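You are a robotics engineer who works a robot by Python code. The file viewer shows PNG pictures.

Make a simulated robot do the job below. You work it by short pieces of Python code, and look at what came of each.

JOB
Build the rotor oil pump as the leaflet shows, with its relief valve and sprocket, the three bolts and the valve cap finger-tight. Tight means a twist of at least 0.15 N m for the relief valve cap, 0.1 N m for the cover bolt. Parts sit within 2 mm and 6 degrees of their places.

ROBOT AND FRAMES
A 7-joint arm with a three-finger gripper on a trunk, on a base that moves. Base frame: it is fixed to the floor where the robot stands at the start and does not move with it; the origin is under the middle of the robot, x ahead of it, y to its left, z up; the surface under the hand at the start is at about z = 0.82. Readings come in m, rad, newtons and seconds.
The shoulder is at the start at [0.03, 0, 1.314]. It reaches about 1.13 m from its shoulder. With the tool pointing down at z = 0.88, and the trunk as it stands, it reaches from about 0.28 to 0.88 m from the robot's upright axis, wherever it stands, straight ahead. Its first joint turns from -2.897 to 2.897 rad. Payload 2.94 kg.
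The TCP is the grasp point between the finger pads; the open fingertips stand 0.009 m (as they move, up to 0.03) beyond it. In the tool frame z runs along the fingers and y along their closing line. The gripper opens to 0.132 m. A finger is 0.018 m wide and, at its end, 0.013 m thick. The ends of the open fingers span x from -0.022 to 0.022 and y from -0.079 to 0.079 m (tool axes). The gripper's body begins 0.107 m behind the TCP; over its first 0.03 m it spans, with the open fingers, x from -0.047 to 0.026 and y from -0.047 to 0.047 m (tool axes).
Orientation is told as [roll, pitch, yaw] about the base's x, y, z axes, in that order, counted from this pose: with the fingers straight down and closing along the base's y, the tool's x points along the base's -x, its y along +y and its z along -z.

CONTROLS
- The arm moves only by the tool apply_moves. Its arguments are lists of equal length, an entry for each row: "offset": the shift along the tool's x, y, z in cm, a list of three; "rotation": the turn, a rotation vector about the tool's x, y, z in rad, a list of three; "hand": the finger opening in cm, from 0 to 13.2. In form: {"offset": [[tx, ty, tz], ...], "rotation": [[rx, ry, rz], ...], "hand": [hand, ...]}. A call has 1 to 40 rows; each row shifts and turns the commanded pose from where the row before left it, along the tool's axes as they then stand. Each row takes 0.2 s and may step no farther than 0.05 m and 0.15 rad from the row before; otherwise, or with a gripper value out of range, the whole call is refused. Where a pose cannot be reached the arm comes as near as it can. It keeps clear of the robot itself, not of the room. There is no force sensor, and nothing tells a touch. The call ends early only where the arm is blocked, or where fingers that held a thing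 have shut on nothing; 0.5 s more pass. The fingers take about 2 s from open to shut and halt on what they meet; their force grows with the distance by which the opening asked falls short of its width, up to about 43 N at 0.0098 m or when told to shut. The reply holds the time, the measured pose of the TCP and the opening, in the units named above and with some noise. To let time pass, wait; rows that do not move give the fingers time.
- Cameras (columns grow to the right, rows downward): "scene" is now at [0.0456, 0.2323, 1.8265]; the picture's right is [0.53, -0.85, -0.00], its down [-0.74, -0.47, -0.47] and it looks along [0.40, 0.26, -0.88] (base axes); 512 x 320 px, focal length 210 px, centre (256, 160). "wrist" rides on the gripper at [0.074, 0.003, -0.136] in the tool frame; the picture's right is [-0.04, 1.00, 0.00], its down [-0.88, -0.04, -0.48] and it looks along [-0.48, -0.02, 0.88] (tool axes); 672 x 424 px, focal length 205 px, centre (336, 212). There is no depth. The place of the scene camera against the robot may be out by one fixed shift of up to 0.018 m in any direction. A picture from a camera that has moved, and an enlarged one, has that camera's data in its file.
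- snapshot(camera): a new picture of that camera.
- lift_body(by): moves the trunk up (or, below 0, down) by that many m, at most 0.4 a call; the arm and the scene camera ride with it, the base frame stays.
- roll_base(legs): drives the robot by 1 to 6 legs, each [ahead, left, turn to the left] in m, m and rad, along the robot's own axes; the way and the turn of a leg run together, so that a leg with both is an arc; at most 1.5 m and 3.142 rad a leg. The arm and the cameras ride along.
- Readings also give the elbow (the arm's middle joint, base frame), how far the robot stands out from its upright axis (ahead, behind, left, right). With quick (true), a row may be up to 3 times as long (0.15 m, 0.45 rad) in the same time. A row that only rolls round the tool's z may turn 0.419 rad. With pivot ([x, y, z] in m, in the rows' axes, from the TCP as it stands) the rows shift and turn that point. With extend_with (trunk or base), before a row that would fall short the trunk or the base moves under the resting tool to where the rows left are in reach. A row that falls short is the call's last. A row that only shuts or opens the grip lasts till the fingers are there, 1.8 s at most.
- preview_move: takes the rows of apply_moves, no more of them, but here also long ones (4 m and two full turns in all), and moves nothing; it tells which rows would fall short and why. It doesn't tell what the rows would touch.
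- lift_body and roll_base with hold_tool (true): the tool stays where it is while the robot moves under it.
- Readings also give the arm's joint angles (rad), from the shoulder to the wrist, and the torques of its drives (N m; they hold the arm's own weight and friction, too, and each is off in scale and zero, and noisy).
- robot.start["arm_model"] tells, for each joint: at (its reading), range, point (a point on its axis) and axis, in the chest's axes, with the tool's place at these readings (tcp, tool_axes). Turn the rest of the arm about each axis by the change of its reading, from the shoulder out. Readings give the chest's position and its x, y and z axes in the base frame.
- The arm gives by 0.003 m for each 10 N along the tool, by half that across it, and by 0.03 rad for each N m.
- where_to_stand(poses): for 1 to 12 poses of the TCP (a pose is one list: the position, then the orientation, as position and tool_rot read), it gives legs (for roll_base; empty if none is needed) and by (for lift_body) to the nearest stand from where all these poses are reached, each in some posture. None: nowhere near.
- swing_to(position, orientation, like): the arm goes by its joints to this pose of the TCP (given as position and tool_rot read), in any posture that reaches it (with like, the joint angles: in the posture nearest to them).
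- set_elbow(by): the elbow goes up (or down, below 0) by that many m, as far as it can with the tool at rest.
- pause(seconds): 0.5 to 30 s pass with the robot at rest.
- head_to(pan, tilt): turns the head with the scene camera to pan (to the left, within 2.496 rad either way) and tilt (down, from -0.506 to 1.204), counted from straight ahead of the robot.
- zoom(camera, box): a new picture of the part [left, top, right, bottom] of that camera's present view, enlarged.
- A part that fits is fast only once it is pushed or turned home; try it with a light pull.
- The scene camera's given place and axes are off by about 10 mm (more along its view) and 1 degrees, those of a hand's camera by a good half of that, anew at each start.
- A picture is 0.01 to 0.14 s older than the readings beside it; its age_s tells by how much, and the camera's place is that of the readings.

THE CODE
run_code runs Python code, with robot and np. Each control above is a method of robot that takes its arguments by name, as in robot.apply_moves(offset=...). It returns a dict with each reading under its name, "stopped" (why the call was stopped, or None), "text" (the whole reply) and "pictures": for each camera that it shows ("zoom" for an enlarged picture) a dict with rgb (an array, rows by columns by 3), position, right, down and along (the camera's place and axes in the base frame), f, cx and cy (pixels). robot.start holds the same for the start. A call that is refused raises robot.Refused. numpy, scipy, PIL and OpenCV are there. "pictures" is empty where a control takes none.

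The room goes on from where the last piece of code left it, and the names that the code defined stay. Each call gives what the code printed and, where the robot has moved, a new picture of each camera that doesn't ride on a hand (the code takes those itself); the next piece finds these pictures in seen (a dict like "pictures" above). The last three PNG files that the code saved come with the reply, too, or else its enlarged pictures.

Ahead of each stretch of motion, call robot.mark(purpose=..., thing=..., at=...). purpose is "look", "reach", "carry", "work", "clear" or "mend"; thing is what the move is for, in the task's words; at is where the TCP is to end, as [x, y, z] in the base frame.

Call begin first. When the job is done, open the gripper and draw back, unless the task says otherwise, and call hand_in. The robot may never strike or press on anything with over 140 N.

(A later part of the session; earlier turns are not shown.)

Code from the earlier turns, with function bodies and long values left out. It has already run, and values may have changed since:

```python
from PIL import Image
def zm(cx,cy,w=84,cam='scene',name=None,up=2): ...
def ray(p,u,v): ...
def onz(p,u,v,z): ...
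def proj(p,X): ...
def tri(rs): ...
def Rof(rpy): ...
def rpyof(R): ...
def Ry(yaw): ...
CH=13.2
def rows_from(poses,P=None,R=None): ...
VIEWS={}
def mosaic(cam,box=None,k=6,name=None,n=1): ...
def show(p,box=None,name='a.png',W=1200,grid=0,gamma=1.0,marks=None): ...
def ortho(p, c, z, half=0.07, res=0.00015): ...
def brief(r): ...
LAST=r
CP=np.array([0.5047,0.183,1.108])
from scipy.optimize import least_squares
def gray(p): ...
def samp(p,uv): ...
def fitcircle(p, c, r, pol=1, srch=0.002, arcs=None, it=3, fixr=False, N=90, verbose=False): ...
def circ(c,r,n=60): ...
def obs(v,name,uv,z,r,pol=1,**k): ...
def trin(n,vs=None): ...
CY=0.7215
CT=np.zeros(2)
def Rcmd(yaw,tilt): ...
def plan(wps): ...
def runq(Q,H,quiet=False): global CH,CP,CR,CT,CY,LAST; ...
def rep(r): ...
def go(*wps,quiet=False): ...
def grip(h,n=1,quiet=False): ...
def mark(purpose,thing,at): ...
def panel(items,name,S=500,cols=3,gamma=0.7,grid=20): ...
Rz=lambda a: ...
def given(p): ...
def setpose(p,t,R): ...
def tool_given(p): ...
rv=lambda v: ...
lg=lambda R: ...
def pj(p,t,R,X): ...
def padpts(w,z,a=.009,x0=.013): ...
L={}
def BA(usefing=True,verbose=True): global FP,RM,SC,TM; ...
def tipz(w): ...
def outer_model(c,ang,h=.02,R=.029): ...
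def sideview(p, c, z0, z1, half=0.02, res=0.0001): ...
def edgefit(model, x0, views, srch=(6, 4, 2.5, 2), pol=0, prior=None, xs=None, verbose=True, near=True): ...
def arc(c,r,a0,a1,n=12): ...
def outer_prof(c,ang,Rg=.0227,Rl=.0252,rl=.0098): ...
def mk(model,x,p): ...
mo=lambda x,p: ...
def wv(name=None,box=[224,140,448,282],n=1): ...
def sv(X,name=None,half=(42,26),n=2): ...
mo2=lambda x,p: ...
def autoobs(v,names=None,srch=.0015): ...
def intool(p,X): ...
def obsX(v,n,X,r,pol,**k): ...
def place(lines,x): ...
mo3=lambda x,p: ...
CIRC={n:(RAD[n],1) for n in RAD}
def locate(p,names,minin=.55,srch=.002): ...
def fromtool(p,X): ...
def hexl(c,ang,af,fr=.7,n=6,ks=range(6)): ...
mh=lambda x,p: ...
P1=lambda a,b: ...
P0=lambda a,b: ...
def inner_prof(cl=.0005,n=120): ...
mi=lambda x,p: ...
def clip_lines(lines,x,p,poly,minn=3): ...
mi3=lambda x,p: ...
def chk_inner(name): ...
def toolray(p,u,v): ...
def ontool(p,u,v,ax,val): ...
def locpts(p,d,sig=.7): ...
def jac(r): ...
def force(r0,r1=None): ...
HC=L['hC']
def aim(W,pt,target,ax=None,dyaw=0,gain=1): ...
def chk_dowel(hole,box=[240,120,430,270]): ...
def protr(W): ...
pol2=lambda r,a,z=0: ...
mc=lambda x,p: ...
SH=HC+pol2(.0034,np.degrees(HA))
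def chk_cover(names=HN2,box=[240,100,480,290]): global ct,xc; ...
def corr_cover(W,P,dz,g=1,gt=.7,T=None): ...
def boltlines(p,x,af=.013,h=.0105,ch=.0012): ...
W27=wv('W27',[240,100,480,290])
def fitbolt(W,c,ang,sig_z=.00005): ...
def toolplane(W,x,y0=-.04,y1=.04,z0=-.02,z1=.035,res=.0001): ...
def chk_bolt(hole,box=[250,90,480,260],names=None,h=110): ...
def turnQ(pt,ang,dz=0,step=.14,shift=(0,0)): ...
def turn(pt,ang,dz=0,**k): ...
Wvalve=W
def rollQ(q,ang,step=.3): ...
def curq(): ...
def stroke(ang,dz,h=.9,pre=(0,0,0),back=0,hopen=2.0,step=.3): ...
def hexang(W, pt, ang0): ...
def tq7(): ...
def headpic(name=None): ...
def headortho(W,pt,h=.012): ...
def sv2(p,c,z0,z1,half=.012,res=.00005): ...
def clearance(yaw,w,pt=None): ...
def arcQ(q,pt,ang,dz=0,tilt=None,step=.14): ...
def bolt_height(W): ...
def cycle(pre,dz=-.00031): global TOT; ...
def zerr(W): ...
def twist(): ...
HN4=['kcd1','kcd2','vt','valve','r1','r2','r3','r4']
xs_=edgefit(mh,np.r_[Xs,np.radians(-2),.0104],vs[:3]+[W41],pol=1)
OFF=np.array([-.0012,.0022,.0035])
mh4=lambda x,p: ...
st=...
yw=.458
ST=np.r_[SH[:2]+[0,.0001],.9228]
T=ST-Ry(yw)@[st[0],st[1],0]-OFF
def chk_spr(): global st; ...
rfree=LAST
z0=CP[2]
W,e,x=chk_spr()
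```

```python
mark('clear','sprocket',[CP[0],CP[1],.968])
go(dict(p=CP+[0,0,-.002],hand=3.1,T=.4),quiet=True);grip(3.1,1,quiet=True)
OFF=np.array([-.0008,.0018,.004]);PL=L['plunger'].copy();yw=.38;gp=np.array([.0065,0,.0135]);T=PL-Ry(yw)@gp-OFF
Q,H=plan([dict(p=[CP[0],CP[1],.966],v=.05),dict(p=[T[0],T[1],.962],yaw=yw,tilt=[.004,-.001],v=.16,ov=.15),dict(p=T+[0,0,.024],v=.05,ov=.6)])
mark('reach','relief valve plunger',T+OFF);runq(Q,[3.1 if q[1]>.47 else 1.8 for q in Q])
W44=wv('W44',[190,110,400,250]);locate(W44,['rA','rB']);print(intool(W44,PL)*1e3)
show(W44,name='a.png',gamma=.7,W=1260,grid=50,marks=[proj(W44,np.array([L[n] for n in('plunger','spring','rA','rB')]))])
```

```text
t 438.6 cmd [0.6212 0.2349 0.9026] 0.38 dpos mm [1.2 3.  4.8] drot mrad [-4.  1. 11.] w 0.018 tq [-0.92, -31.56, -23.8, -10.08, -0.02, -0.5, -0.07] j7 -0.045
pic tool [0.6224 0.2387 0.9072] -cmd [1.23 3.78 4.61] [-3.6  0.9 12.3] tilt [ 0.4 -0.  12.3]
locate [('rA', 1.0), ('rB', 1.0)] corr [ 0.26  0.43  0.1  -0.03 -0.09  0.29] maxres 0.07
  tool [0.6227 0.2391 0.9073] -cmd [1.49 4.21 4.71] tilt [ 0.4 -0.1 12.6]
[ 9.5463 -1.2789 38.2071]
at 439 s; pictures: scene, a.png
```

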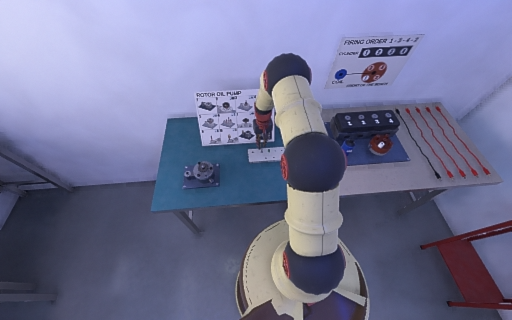

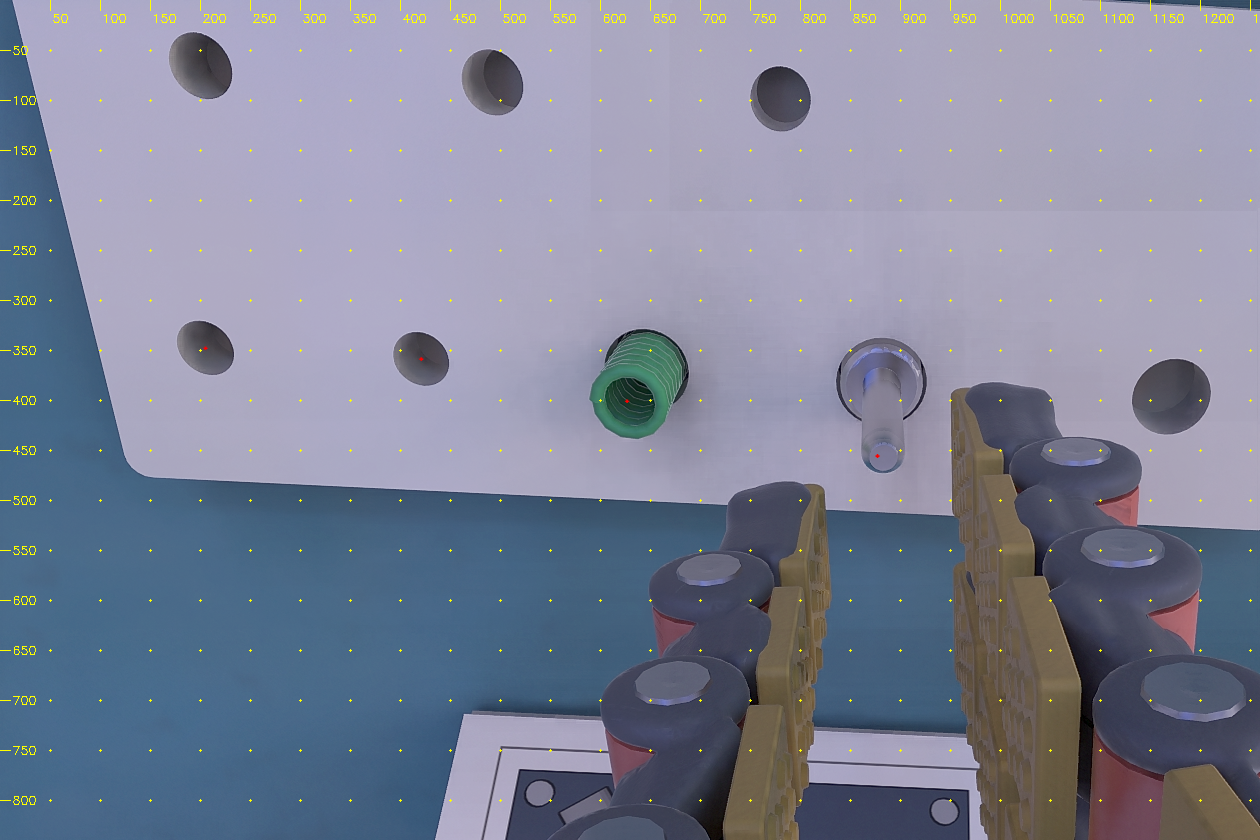

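```python
for n,a,r_ in[('rb1',(780,99),.0046),('rb2',(493,82),.0046),('rb3',(201,66),.0046),('ri',(1171,396),.0066)]:
    f=fitcircle(W44,onz(W44,*a,.8325),r_);L[n]=f['c'];CIRC[n]=(f['r'],1);print(n,f['inl'],f['r'])
RN=['rA','rB','rb1','rb2','rb3','ri']
PL=onz(W44,883.5,457.5,PL[2]);print(PL,fitcircle(W44,onz(W44,882,380,.8325),.0074,1,.001)['c'])
go(dict(aim(W44,gp,PL),v=.03))
W45=wv('W45',[230,90,420,250]);locate(W45,RN);print(intool(W45,PL)*1e3)
panel([(W45,proj(W45,PL-[0,0,.018]),120,[proj(W45,PL)])],'a.png',S=800,cols=1,grid=20)
```

```text
rb1 1.0 0.004656996583988479
rb2 1.0 0.004669560004412596
rb3 1.0 0.0046631366369917875
ri 1.0 0.006759908131520037
[0.6143 0.2352 0.8691] [0.6144 0.2352 0.8325]
t 440.0 cmd [0.6188 0.2334 0.8779] 0.38 dpos mm [0.9 4.1 4.1] drot mrad [-4.  1. 11.] w 0.018 tq [-0.62, -31.54, -23.32, -9.87, 0.07, -0.5, -0.13] j7 -0.045
pic tool [0.6189 0.2377 0.8813] -cmd [0.14 4.26 3.44] [-3.3  0.8  9.4] tilt [ 0.7 -0.2  9.4]
locate [('rA', 1.0), ('rb1', 1.0), ('rb2', 1.0), ('ri', 1.0)] corr [ 0.77  0.61  0.3  -0.42 -0.11  2.53] maxres 0.17
  tool [0.6197 0.2383 0.8816] -cmd [0.9  4.87 3.74] tilt [ 0.3 -0.3 12. ]
[ 6.2131 -0.8352 12.5308]
at 440 s; pictures: scene, a.png
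```

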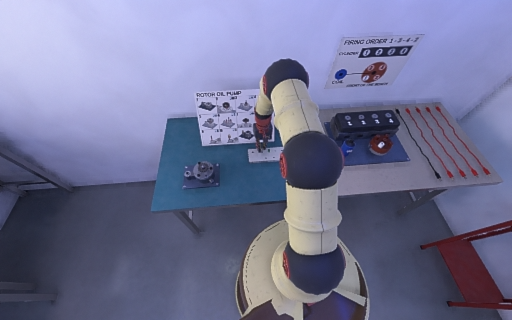

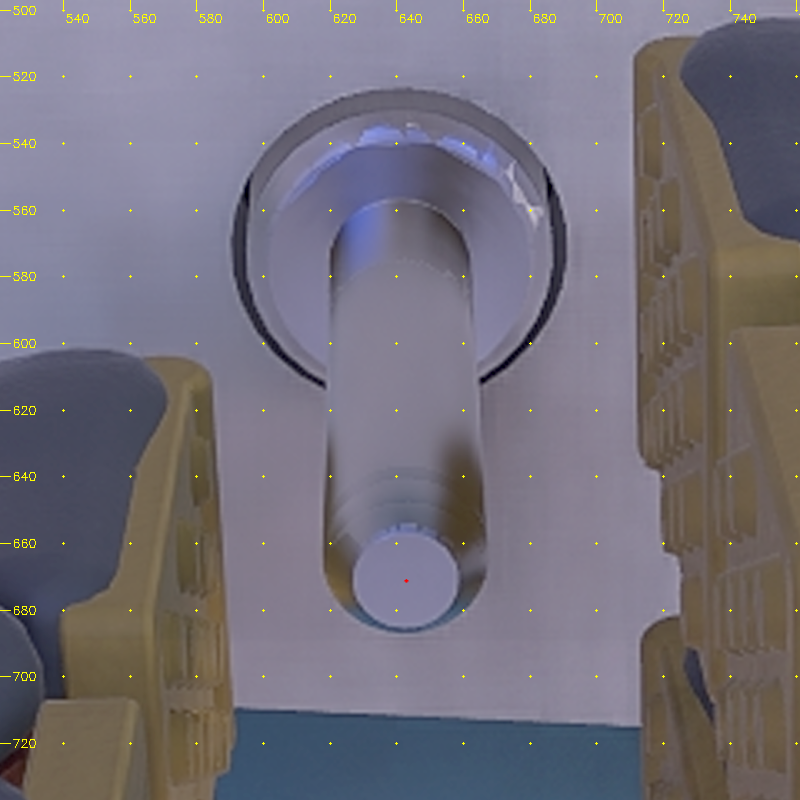

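```python
q=np.r_[CP+Ry(CY)@[0,-.0007,0],CY,CT];runq([q,q,q],[CH,0,0])
W46=wv('W46',[230,90,420,250]);locate(W46,RN);pt=intool(W46,PL);print(pt*1e3)
panel([(W46,proj(W46,PL-[0,0,.018]),120,[proj(W46,PL)])],'a.png',S=800,cols=1,grid=20)
```

```text
t 441.4 cmd [0.619  0.2328 0.8779] 0.38 dpos mm [0.7 3.1 4.1] drot mrad [-3.  4. 11.] w 0.006 tq [-0.59, -31.43, -23.89, -10.02, 0.05, -0.42, -0.12] j7 -0.049
pic tool [0.6204 0.2365 0.8808] -cmd [1.37 3.7  2.9 ] [-3.2  1.4 10.7] tilt [ 0.8  0.4 10.7]
locate [('rA', 1.0), ('rb1', 1.0), ('rb2', 1.0), ('ri', 1.0)] corr [-0.26  0.52  1.11 -0.19  0.11  1.48] maxres 0.1
  tool [0.6201 0.237  0.8819] -cmd [1.11 4.22 4.01] tilt [ 0.6  0.5 12.1]
[ 6.136   0.532  12.8039]
at 441 s; pictures: scene, a.png
```

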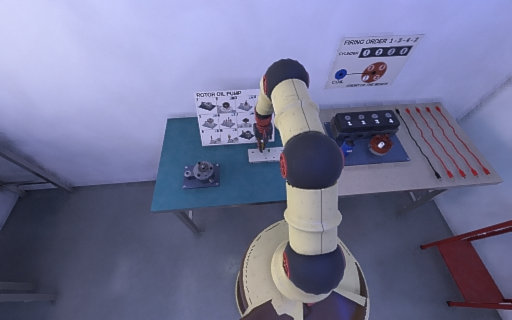

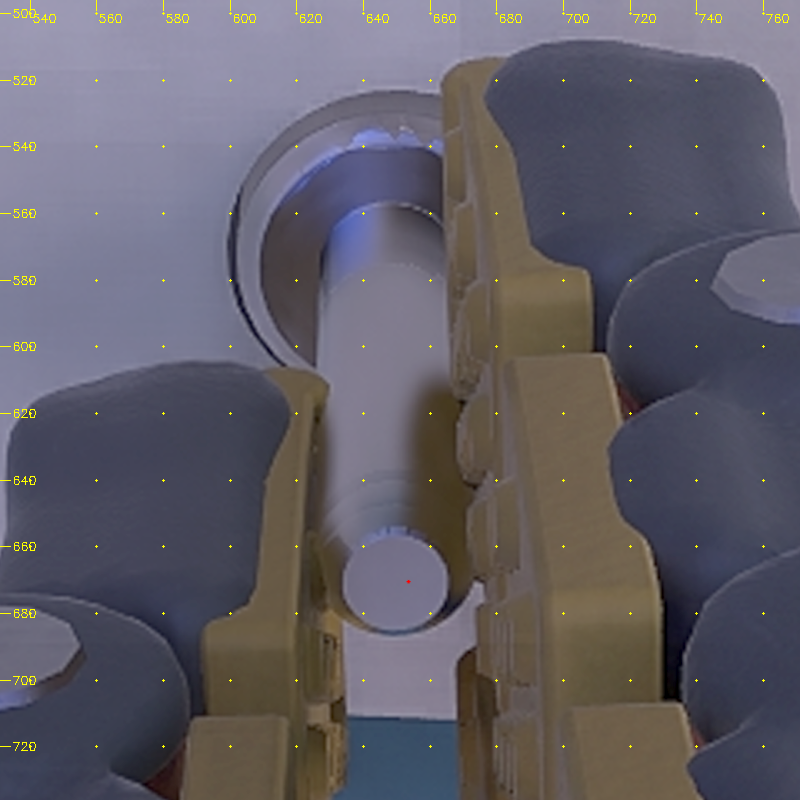

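```python
ptop=ontool(W46,649.5,671,2,pt[2]);pbot=np.array([.0061,.0005,pt[2]+.048])
OFF=np.array([-.0003,.0015,.004]);yw=.40;VA=L['valve'];T=VA-Ry(yw)@pbot-OFF
mark('carry','relief valve plunger',T+OFF-[0,0,.025])
go(dict(p=[CP[0],CP[1],.897],v=.04),dict(p=[CP[0],CP[1],1.003],v=.09,ov=.2),dict(p=[T[0],T[1],1.003],yaw=yw,tilt=[.004,0],v=.16,ov=.8),dict(p=T+[0,0,.007],v=.05,ov=.3))
HN5=['kcd1','kcd2','vt','valve','r1','r2','r3','r4']
def chk_pl(r=.0068,box=[150,110,420,280],h=120):
    W=wv('Wp',box);locate(W,HN5,minin=.7);e=fromtool(W,pbot)-VA;print('bottom off',(e*1e3).round(2),'force',force(rfree))
    panel([(W,proj(W,fromtool(W,(ptop+pbot)/2)),h,[proj(W,fromtool(W,ptop)),proj(W,circ(fromtool(W,pbot-[0,0,.0015]),r,24))])],'b.png',S=700,cols=1,grid=20);return W,e
rfree=LAST;W,e=chk_pl()
S47=sv(VA+[0,0,.02]);locate(S47,HN5,minin=.75);panel([(S47,proj(S47,VA+[0,0,.02]),50,[proj(S47,circ(fromtool(W,pbot-[0,0,.0015]),.0068,16))])],'c.png',S=700,cols=1,grid=0)
```

```text
t 446.6 cmd [0.3829 0.5742 0.943 ] 0.4 dpos mm [-3.2  0.3  4.5] drot mrad [-1.  3.  7.] w 0.006 tq [-0.39, -31.87, -24.47, -11.12, 0.11, -0.48, -0.14] j7 0.583
pic tool [0.3797 0.5755 0.9471] -cmd [-3.24  1.27  4.15] [-1.3  5.   5.3] tilt [2.7 5.  5.2]
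locate [('kcd2', 1.0), ('r1', 0.76), ('r3', 1.0)] corr [ 0.22 -0.39 -0.23 -0.53 -1.21  2.03] maxres 0.32
  tool [0.3799 0.5751 0.9469] -cmd [-3.02  0.88  3.92] tilt [2.1 3.8 7.3]
bottom off [-2.94 -0.53  6.94] force [-0. -0. -0.]
locate [('kcd1', 0.81), ('kcd2', 1.0), ('vt', 0.91), ('r1', 0.84), ('r3', 1.0), ('r4', 1.0)] corr [ 0.16 -0.04 -0.03 -0.09 -0.13  0.29] maxres 1.29
at 447 s; pictures: scene, b.png, c.png
```

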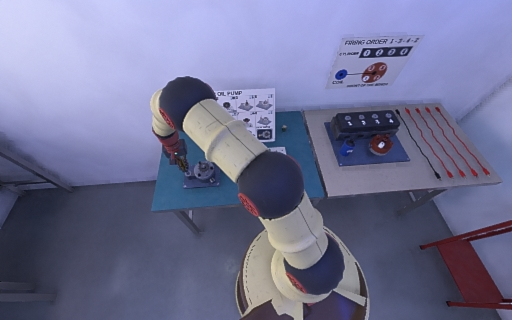

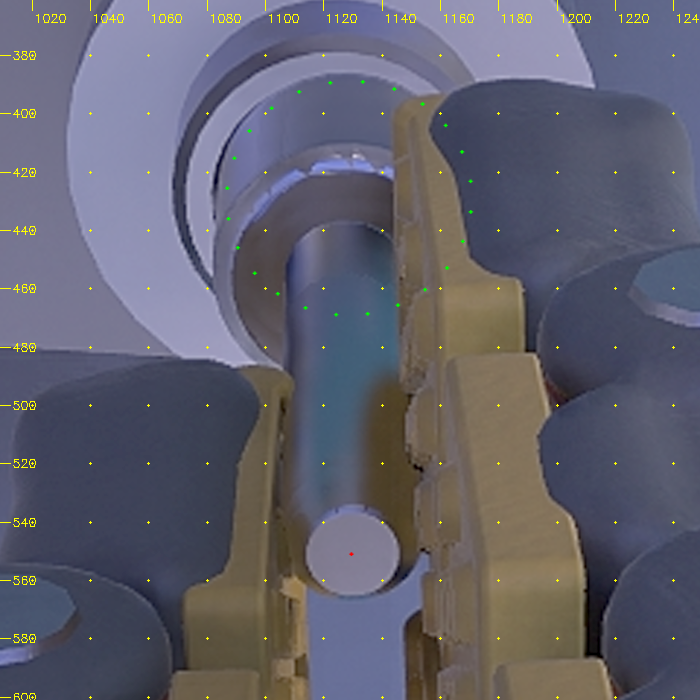

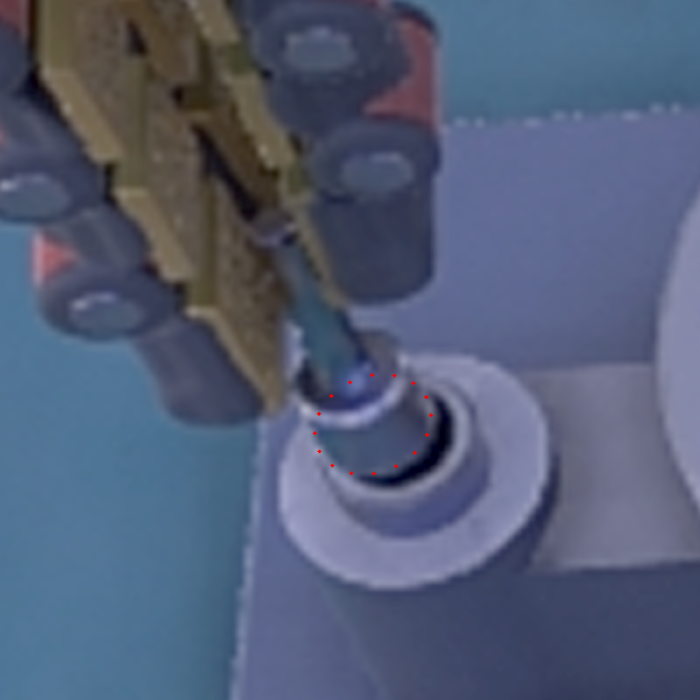

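```python
pbot=np.array([.0061,.0003,pt[2]+.0485])
go(dict(aim(W,pbot,VA+[0,0,.002]),T=.8));rfree=LAST;W,e=chk_pl(.007)
if np.linalg.norm(e[:2])<.0014:
    p0=CP-np.r_[e[:2]*.8,0];go(dict(p=p0-[0,0,.0015],T=.5),dict(p=p0-[0,0,.009],v=.012,ov=.15));W,e=chk_pl(.007)
    if e[2]<-.005:
        go(dict(p=CP+np.r_[-e[:2]*.5,-.0262-e[2]],v=.015));W,e=chk_pl(.007)
```

```text
t 447.9 cmd [0.3858 0.5749 0.9385] 0.4 dpos mm [-2.1  1.4  4.6] drot mrad [-3.  3.  7.] w 0.006 tq [-0.38, -31.38, -24.88, -11.57, 0.05, -0.31, -0.14] j7 0.579
pic tool [0.3839 0.5769 0.943 ] -cmd [-1.85  1.96  4.47] [-2.8  3.3  8.2] tilt [1.2 3.3 8.2]
locate [('kcd2', 1.0), ('r3', 1.0)] corr [-0.03 -0.71 -0.04  0.05 -0.34 -0.78] maxres 0.07
  tool [0.3839 0.5762 0.943 ] -cmd [-1.87  1.25  4.43] tilt [1.3 3.  7.4]
bottom off [1.2  0.32 2.5 ] force [-0. -0. -0.]
t 449.1 cmd [0.3848 0.5746 0.9295] 0.4 dpos mm [-1.8  0.9  5.2] drot mrad [-2.  5.  7.] w 0.006 tq [0.31, -32.49, -24.84, -11.23, -0.28, -0.68, -0.07] j7 0.576
pic tool [0.384  0.5762 0.9352] -cmd [-0.87  1.57  5.63] [-3.6  8.   6.1] tilt [0.4 8.  6.1]
locate [('kcd2', 1.0), ('r3', 1.0)] corr [-0.48 -0.18 -0.49  0.15 -0.18 -0.6 ] maxres 0.05
  tool [0.3835 0.576  0.9347] -cmd [-1.35  1.39  5.14] tilt [0.6 7.8 5.5]
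bottom off [ 0.46  0.16 -5.76] force [-1.8  0.2  0.6]
t 450.7 cmd [0.3846 0.5746 0.9091] 0.4 dpos mm [-1.6  1.1  5.7] drot mrad [-2.  3.  6.] w 0.006 tq [1.27, -32.04, -24.58, -11.26, -0.33, -0.74, -0.15] j7 0.579
pic tool [0.3838 0.5768 0.9143] -cmd [-0.79  2.27  5.25] [-0.3  2.3  7.1] tilt [3.7 2.3 7.1]
locate [('kcd2', 1.0), ('r3', 1.0)] corr [-0.74 -0.99 -0.56  0.05 -0.22 -0.64] maxres 0.05
  tool [0.3831 0.5758 0.9138] -cmd [-1.53  1.29  4.68] tilt [3.8 2.1 6.5]
bottom off [  0.41   0.17 -26.69] force [-2.6  0.5  1.4]
at 451 s; pictures: scene, b.png
```

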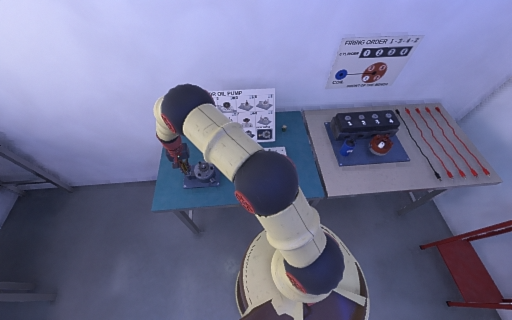

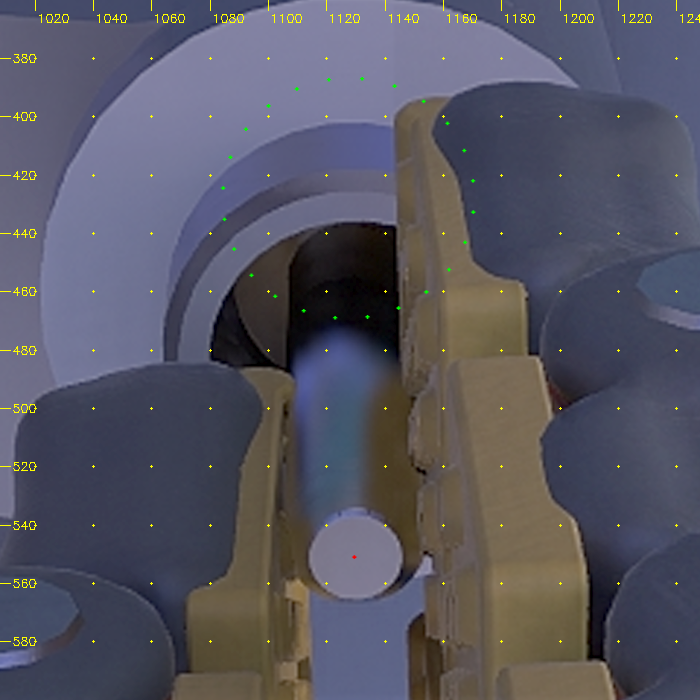

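```python
mark('work','relief valve plunger',CP+[-.0015,.0013,.0035])
go(dict(p=CP+[-.0004,-.0001,-.003],T=.6));W,e=chk_pl(.007)
```

```text
t 451.4 cmd [0.3842 0.5745 0.9061] 0.4 dpos mm [-1.2  1.2  8.5] drot mrad [-0.  4.  6.] w 0.006 tq [1.28, -28.73, -22.49, -10.42, -0.4, -0.96, -0.19] j7 0.578
pic tool [0.3839 0.5768 0.9142] -cmd [-0.31  2.36  8.08] [-0.2  3.3  6.7] tilt [3.8 3.3 6.7]
locate [('kcd2', 1.0), ('r3', 1.0)] corr [-0.75 -0.97 -0.64  0.11 -0.29 -0.8 ] maxres 0.06
  tool [0.3831 0.5758 0.9135] -cmd [-1.06  1.39  7.44] tilt [3.9 3.  5.9]
bottom off [  0.41   0.19 -26.93] force [-3.4 -0.2  6.7]
at 451 s; pictures: scene, b.png
```

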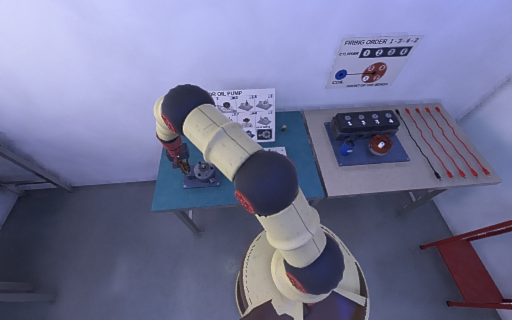

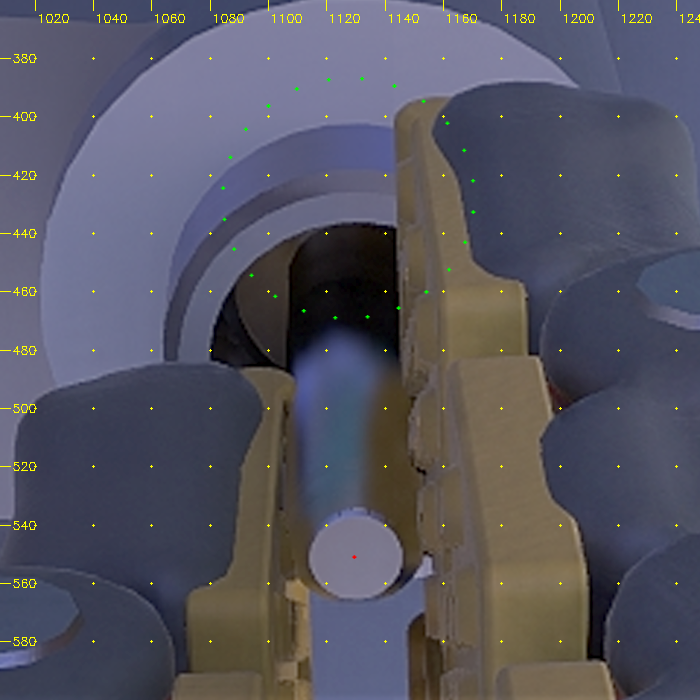

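```python
mark('clear','relief valve plunger',[CP[0],CP[1],.968])
go(dict(p=CP+[0,0,.003],hand=2.2,T=.4),quiet=True);grip(2.2,1,quiet=True)
OFF=np.array([.0012,.0042,.0042]);SP=onz(W44,631,402,L['spring'][2]);yw=.38;gp=np.array([.0065,0,.017]);T=SP-Ry(yw)@gp-OFF
Q,H=plan([dict(p=[CP[0],CP[1],.968],v=.07),dict(p=[T[0],T[1],.964],yaw=yw,tilt=[.004,-.001],v=.16,ov=.15),dict(p=T+[0,0,.02],v=.06,ov=.7)])
mark('reach','relief valve spring',T+OFF);runq(Q,H)
W48=wv('W48',[230,90,440,250]);locate(W48,RN);print(intool(W48,SP)*1e3)
panel([(W48,proj(W48,SP-[0,0,.008]),100,[proj(W48,SP)])],'a.png',S=700,cols=1,grid=20)
S48=sv(HC+[0,.03,.02]);locate(S48,HN5,minin=.8);show(S48,name='b.png',gamma=.7,W=1000,marks=[proj(S48,VA+[0,0,.0216])])
```

```text
t 458.1 cmd [0.6308 0.1952 0.8827] 0.38 dpos mm [1.5 2.6 5.4] drot mrad [4. 3. 7.] w 0.0219 tq [-0.52, -31.35, -23.29, -10.06, 0.08, -0.49, -0.12] j7 -0.122
pic tool [0.631  0.1984 0.8875] -cmd [0.22 3.12 4.78] [1.7 5.7 7.6] tilt [5.7 4.7 7.6]
locate [('rA', 1.0), ('rB', 1.0), ('rb1', 1.0), ('rb2', 1.0), ('rb3', 1.0), ('ri', 1.0)] corr [ 1.23  0.37  0.27  0.31 -0.2   2.18] maxres 0.14
  tool [0.6322 0.1987 0.8878] -cmd [1.44 3.49 5.05] tilt [6.  4.6 9.8]
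[ 6.3817  0.5322 37.8716]
locate [('kcd1', 0.88), ('kcd2', 1.0), ('vt', 0.93), ('valve', 0.89), ('r1', 1.0), ('r2', 1.0), ('r3', 1.0), ('r4', 1.0)] corr [ 0.13 -0.   -0.09 -0.04 -0.1  -0.11] maxres 0.22
at 458 s; pictures: scene, a.png, b.png
```

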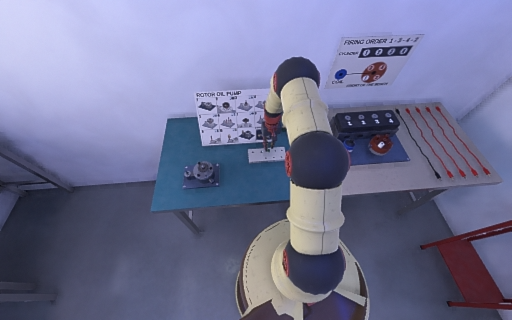

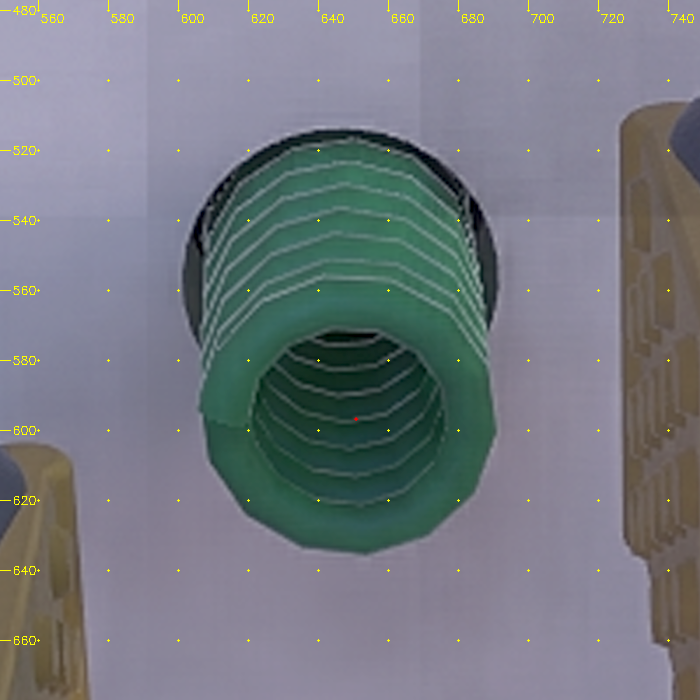

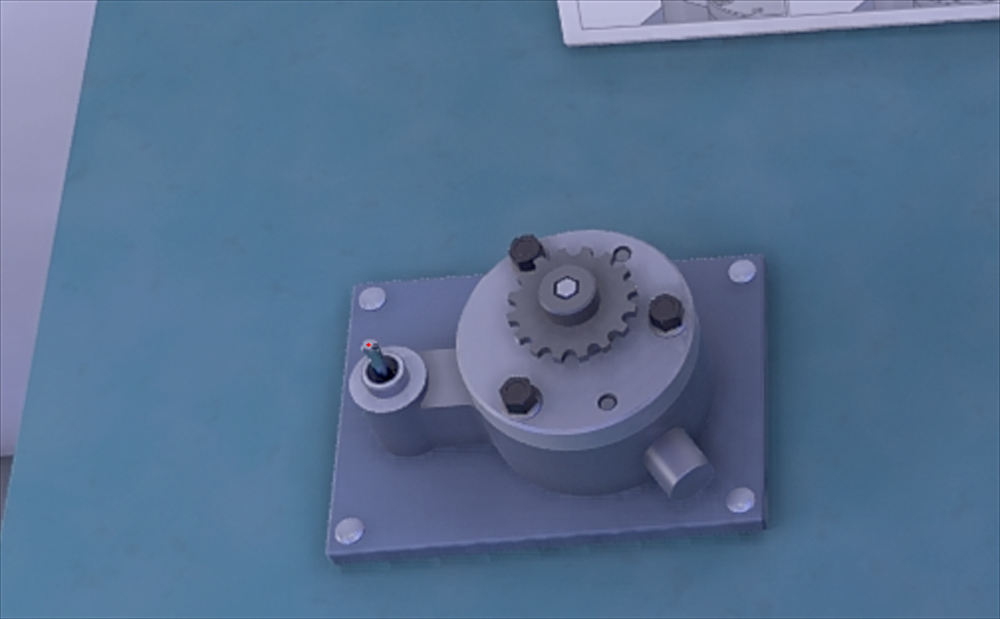

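```python
print(SP, intool(W48,SP))
W=wv('W49',[224,110,448,282]);locate(W,RN)
print(intool(W,SP))
panel([(W,proj(W,SP),200,[proj(W,circ(SP,.00615,24)),proj(W,circ(SP-[0,0,.0175],.00615,24))])],'a.png',S=800,cols=1,grid=50)
r=robot.snapshot(camera='scene')['pictures']['scene'];from PIL import Image
Image.fromarray(r['rgb']).resize((1024,640)).save('b.png')
r=robot.snapshot(camera='wrist')['pictures']['wrist']
Image.fromarray(r['rgb']).resize((1344,848)).save('c.png')
```

```text
[0.6259 0.197  0.8499] [0.0064 0.0005 0.0379]
pic tool [0.631  0.1984 0.8875] -cmd [0.22 3.12 4.78] [1.7 5.7 7.6] tilt [5.7 4.7 7.6]
locate [('rA', 1.0), ('rB', 1.0), ('rb1', 1.0), ('rb2', 1.0), ('rb3', 1.0), ('ri', 1.0)] corr [ 1.22  0.37  0.29  0.25 -0.18  2.21] maxres 0.13
  tool [0.6322 0.1987 0.8878] -cmd [1.44 3.49 5.08] tilt [6.  4.6 9.8]
[0.0064 0.0005 0.0379]
at 458 s; pictures: a.png, b.png, c.png
```

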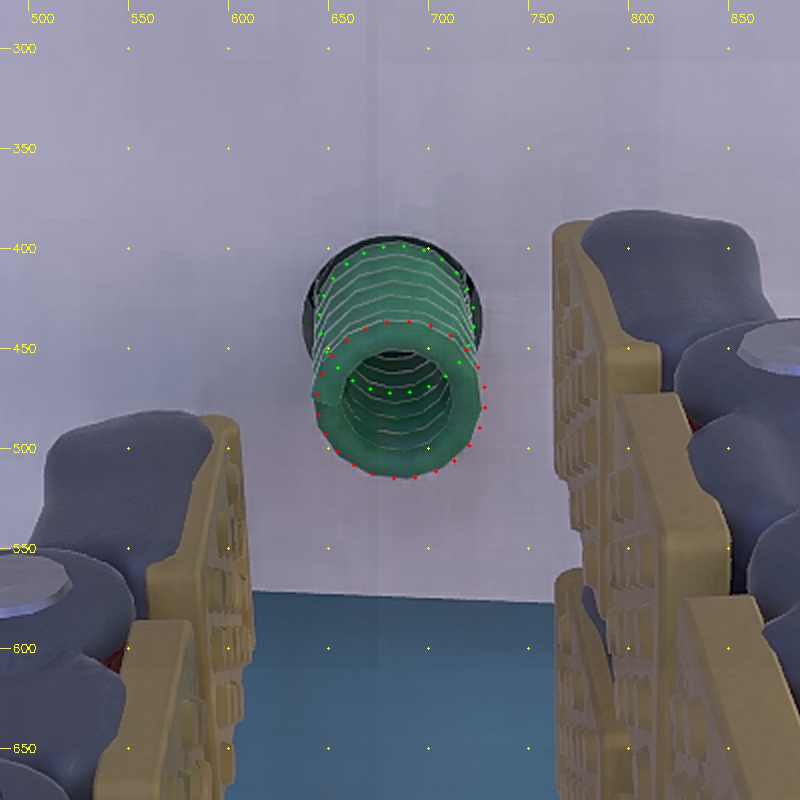

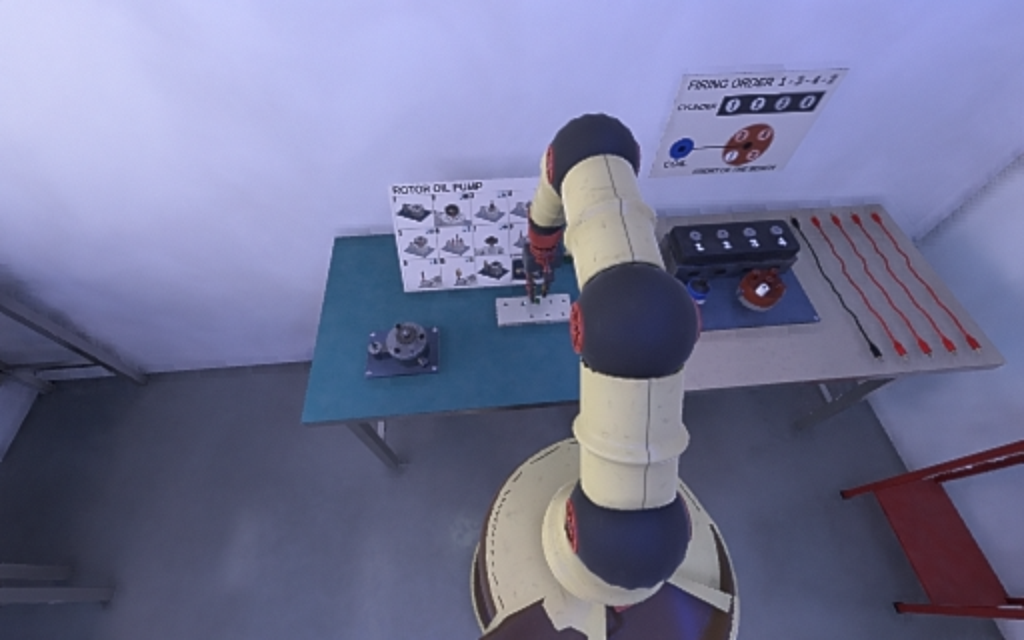

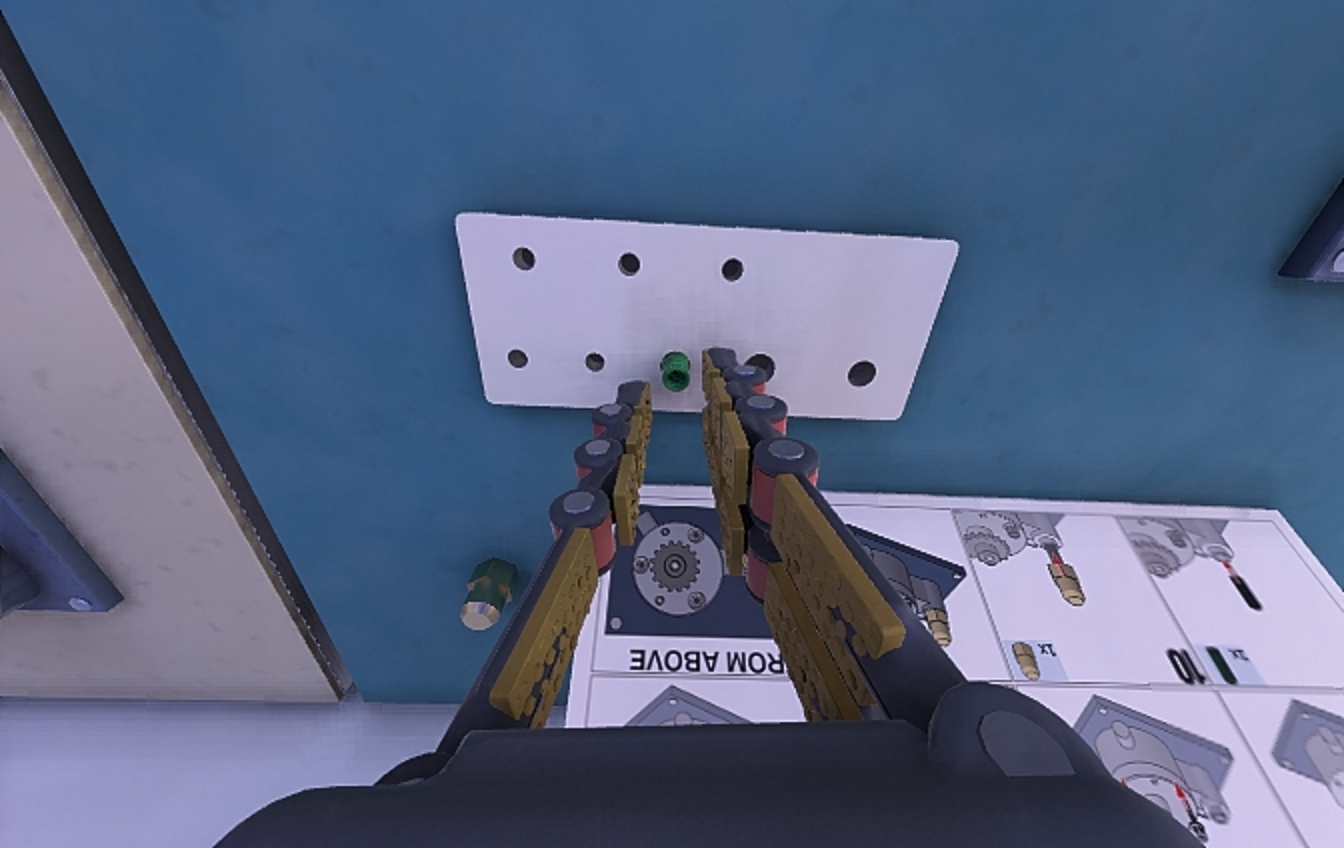

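```python
def same(W,box,name=None,n=1):
    p=mosaic('wrist',box,name=name,n=n);t,R=W['tool'];setpose(p,t+R@TM,R@RM);p['tool']=(t,R);return p
W49=W
C1=same(W49,[190,262,302,333],'C1',n=3)
show(C1,[200,60,460,360],name='a.png',W=900,grid=20,gamma=.6)
p=mosaic('wrist',[430,245,654,352]);im=p['rgb'][::-1,::-1];Image.fromarray(im).save('b.png')
```

```text
at 458 s; pictures: a.png, b.png
```

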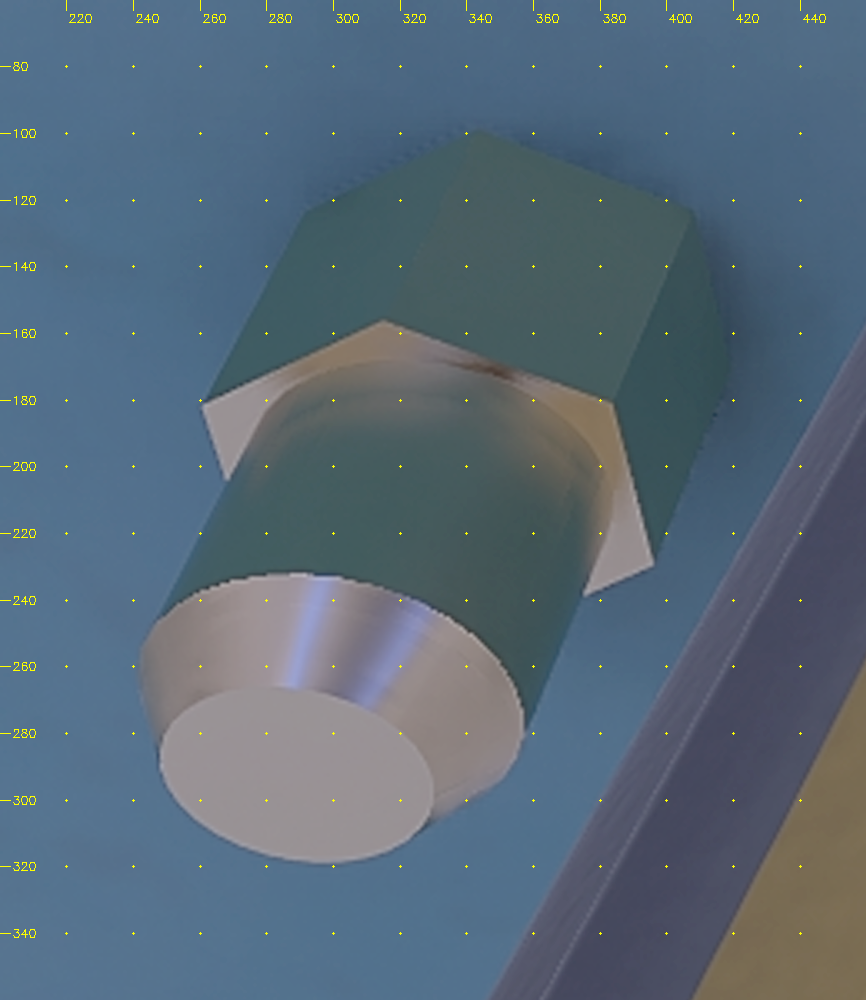

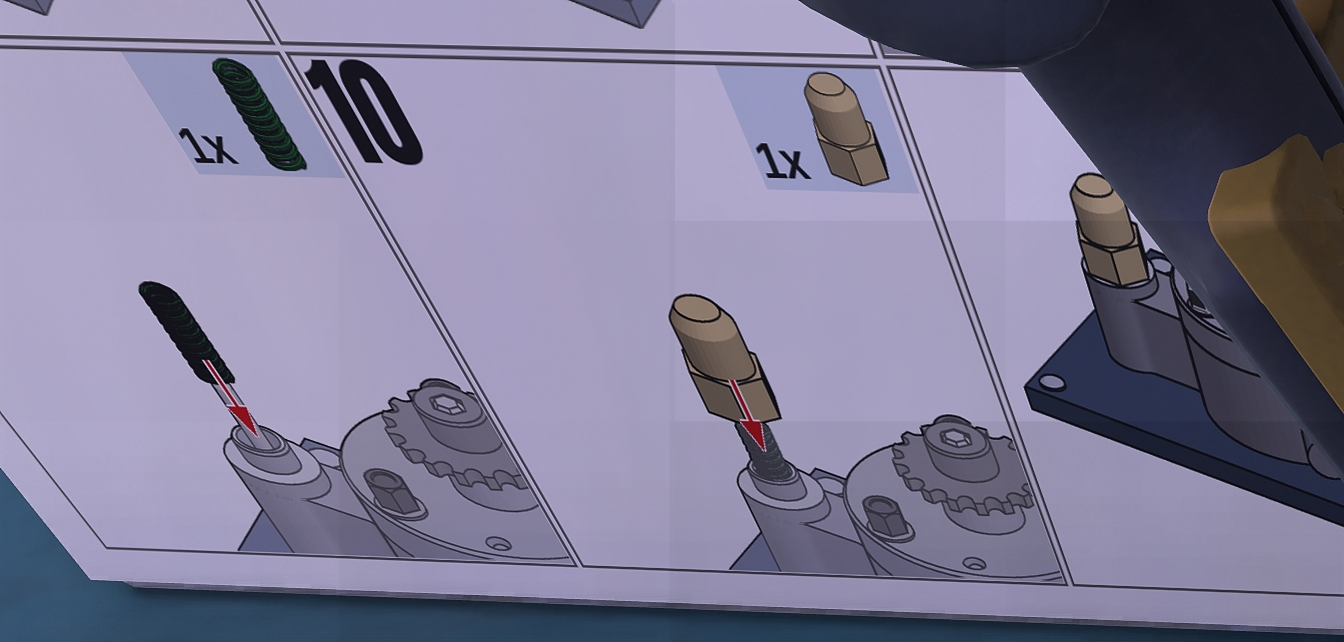

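```python
ZT=.8165
bot=np.array([(292,123.5),(343.5,99),(408,123),(419.5,167)]);top=np.array([(260.5,181.5),(315,156),(383.5,181),(396,229.5)])
def capc(x,k,z): a=x[3]-k*np.pi/3*x_s;return np.array([x[0]+x[2]*np.cos(a),x[1]+x[2]*np.sin(a),z])
print([onz(C1,*b,ZT) for b in bot])
for x_s in (1,-1):
    def res(x): return np.r_[np.concatenate([proj(C1,capc(x,k,ZT))-bot[k] for k in range(3)]),np.concatenate([proj(C1,capc(x,k,ZT+x[4]))-top[k] for k in range(4)])].ravel()
    s=least_squares(res,[.81,.13,.015,4.5,.02],x_scale=[1e-3]*3+[.1,1e-3]);print(x_s,s.x,np.abs(s.fun).max())
print(list(VIEWS))
it=[]
for n in ['S0','S1','W0','W1','W2','W3','W10','W44','W45','W46','W47']:
    if n in VIEWS:
        p=VIEWS[n];u=proj(p,SP);H_,W_=p['rgb'].shape[:2]
        if 0<u[0]<W_ and 0<u[1]<H_:
            print(n,p['position']);h=int(p['f']*.03/np.linalg.norm(p['position']-SP));it.append((p,u,h,[proj(p,circ(SP,.00615,12))]))
panel(it,'a.png',S=400,cols=3,grid=0)
```

```text
[array([0.8091, 0.1219, 0.8165]), array([0.7978, 0.1317, 0.8165]), array([0.8004, 0.1464, 0.8165]), array([0.8135, 0.1513, 0.8165])]
1 [0.8119 0.1367 0.015  4.5311 0.0161] 0.27557809270570033
-1 [0.7956 0.1368 0.0115 4.9179 0.0198] 55.12989603976564
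['S0', 'W0', 'S1', 'W1', 'W2', 'W3', 'W4', 'W5', 'W6', 'S6', 'W7', 'W8', 'W9', 'W10', 'W11', 'W12', 'W13', 'W14', 'W15', 'W16', 'W17', 'W18', 'W19', 'W20', 'Wd', 'W21', 'W22', 'W23', 'W24', 'W25', 'S25', 'W26', 'Wc', 'W27', 'W28', 'W29', 'W30', 'W31', 'Wb', 'W33', 'W34', 'W35', 'W36', 'W37', 'W38', 'W39', 'W40', 'W41', 'W42', 'W43', 'Ws', 'W44', 'W45', 'W46', 'Wp', 'W48', 'W49', 'C1']
S0 [0.0426 0.2254 1.8069]
S1 [-0.0598  0.1367  1.8134]
W0 [ 0.4278 -0.195   1.2387]
W1 [0.4507 0.1356 1.2387]
W2 [0.348  0.1335 1.037 ]
W3 [0.348  0.1317 0.9894]
W10 [0.5288 0.2679 1.0663]
W44 [0.5552 0.2117 1.0379]
W45 [0.5522 0.211  1.0122]
W46 [0.5527 0.2096 1.0125]
at 458 s; pictures: a.png
```

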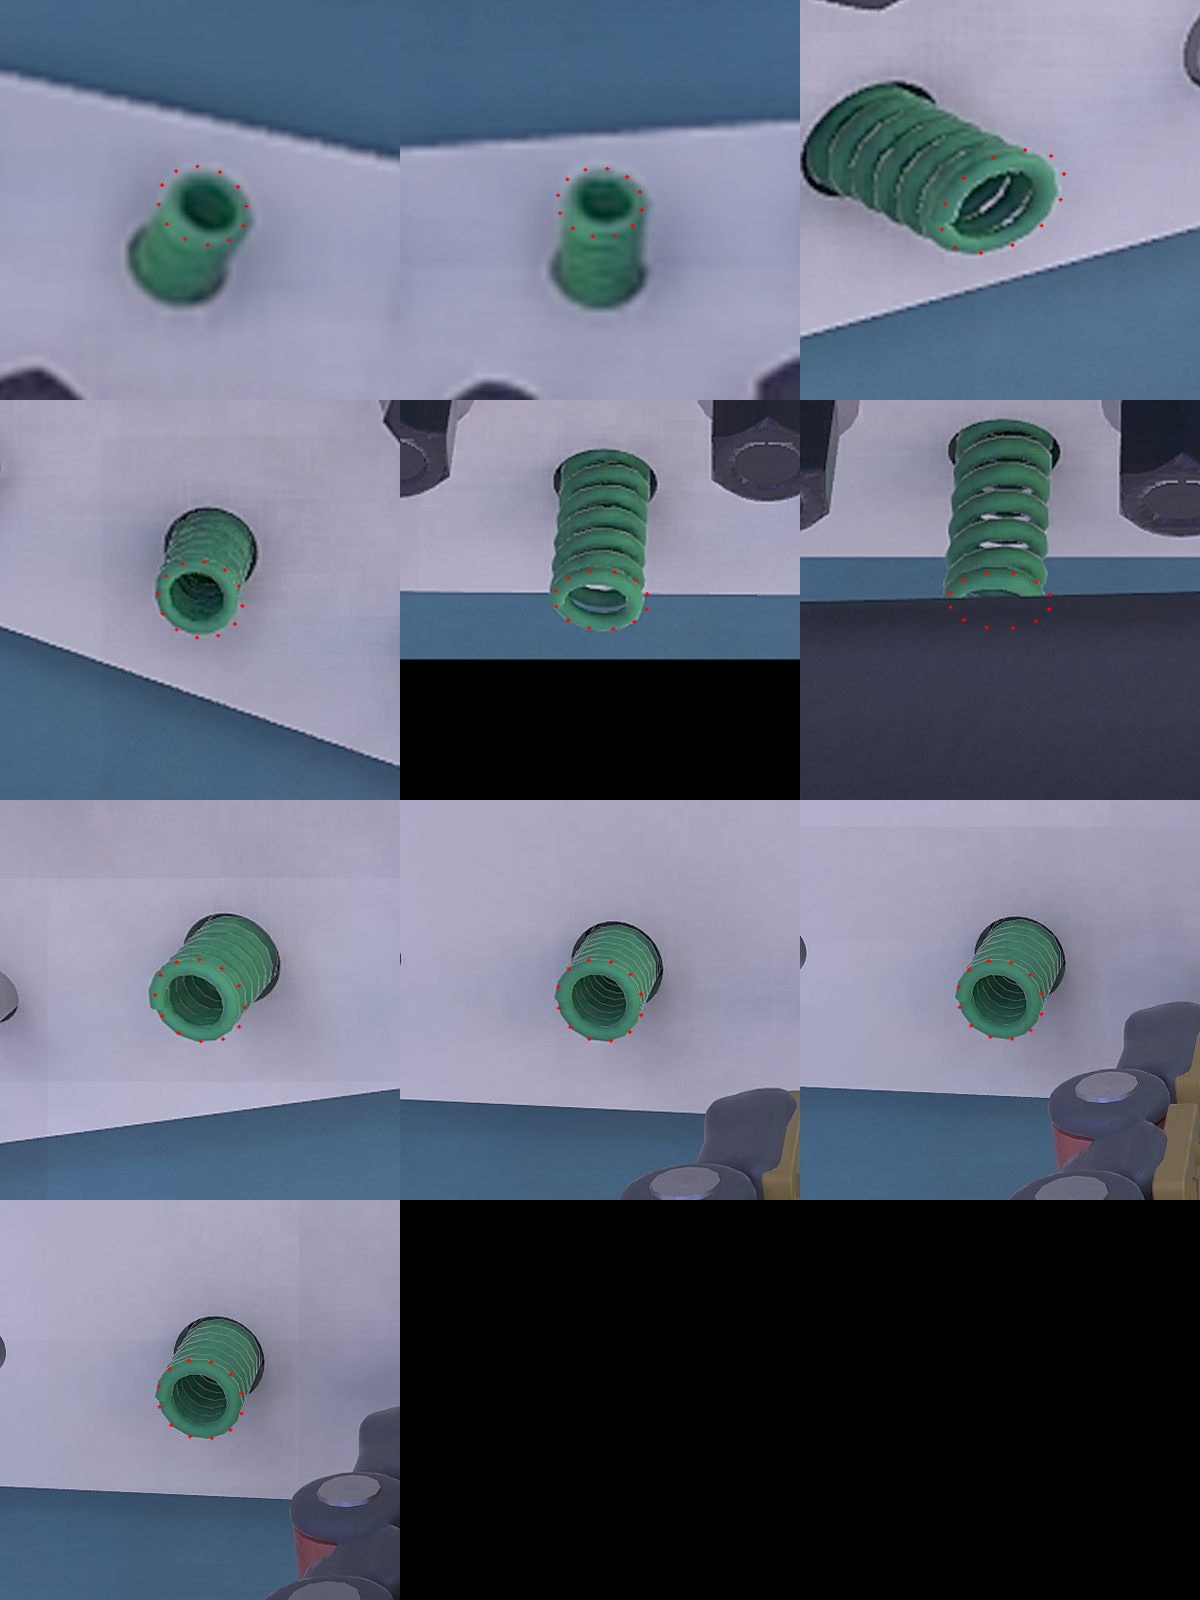

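```python
CAPX=np.array([0.8119,0.1367,0.015,4.5311,0.0161])
gp=np.array([.0065,0.0002,.017]);wp=aim(W49,gp,SP)
mark('reach','relief valve spring',wp['p'])
go(dict(wp,v=.03))
W=wv('W50',[224,110,448,282]);locate(W,RN);print(intool(W,SP))
panel([(W,proj(W,SP),140,[proj(W,circ(SP,.00615,24))])],'a.png',S=800,cols=1,grid=20)
```

```text
t 459.4 cmd [0.6307 0.1957 0.8618] 0.38 dpos mm [1.6 2.8 6.8] drot mrad [4. 3. 7.] w 0.0219 tq [-0.97, -31.68, -23.09, -9.87, 0.15, -0.44, -0.07] j7 -0.124
pic tool [0.6316 0.1985 0.8649] -cmd [0.93 2.81 3.04] [1.8 3.3 8.5] tilt [5.8 2.4 8.5]
locate [('rA', 1.0), ('rB', 1.0), ('rb1', 1.0), ('rb2', 1.0), ('rb3', 1.0), ('ri', 0.82)] corr [1.27 0.62 1.53 0.54 0.28 1.44] maxres 0.15
  tool [0.6328 0.1991 0.8664] -cmd [2.19 3.43 4.57] tilt [6.3 2.6 9.9]
[0.0072 0.0006 0.0165]
at 459 s; pictures: scene, a.png
```

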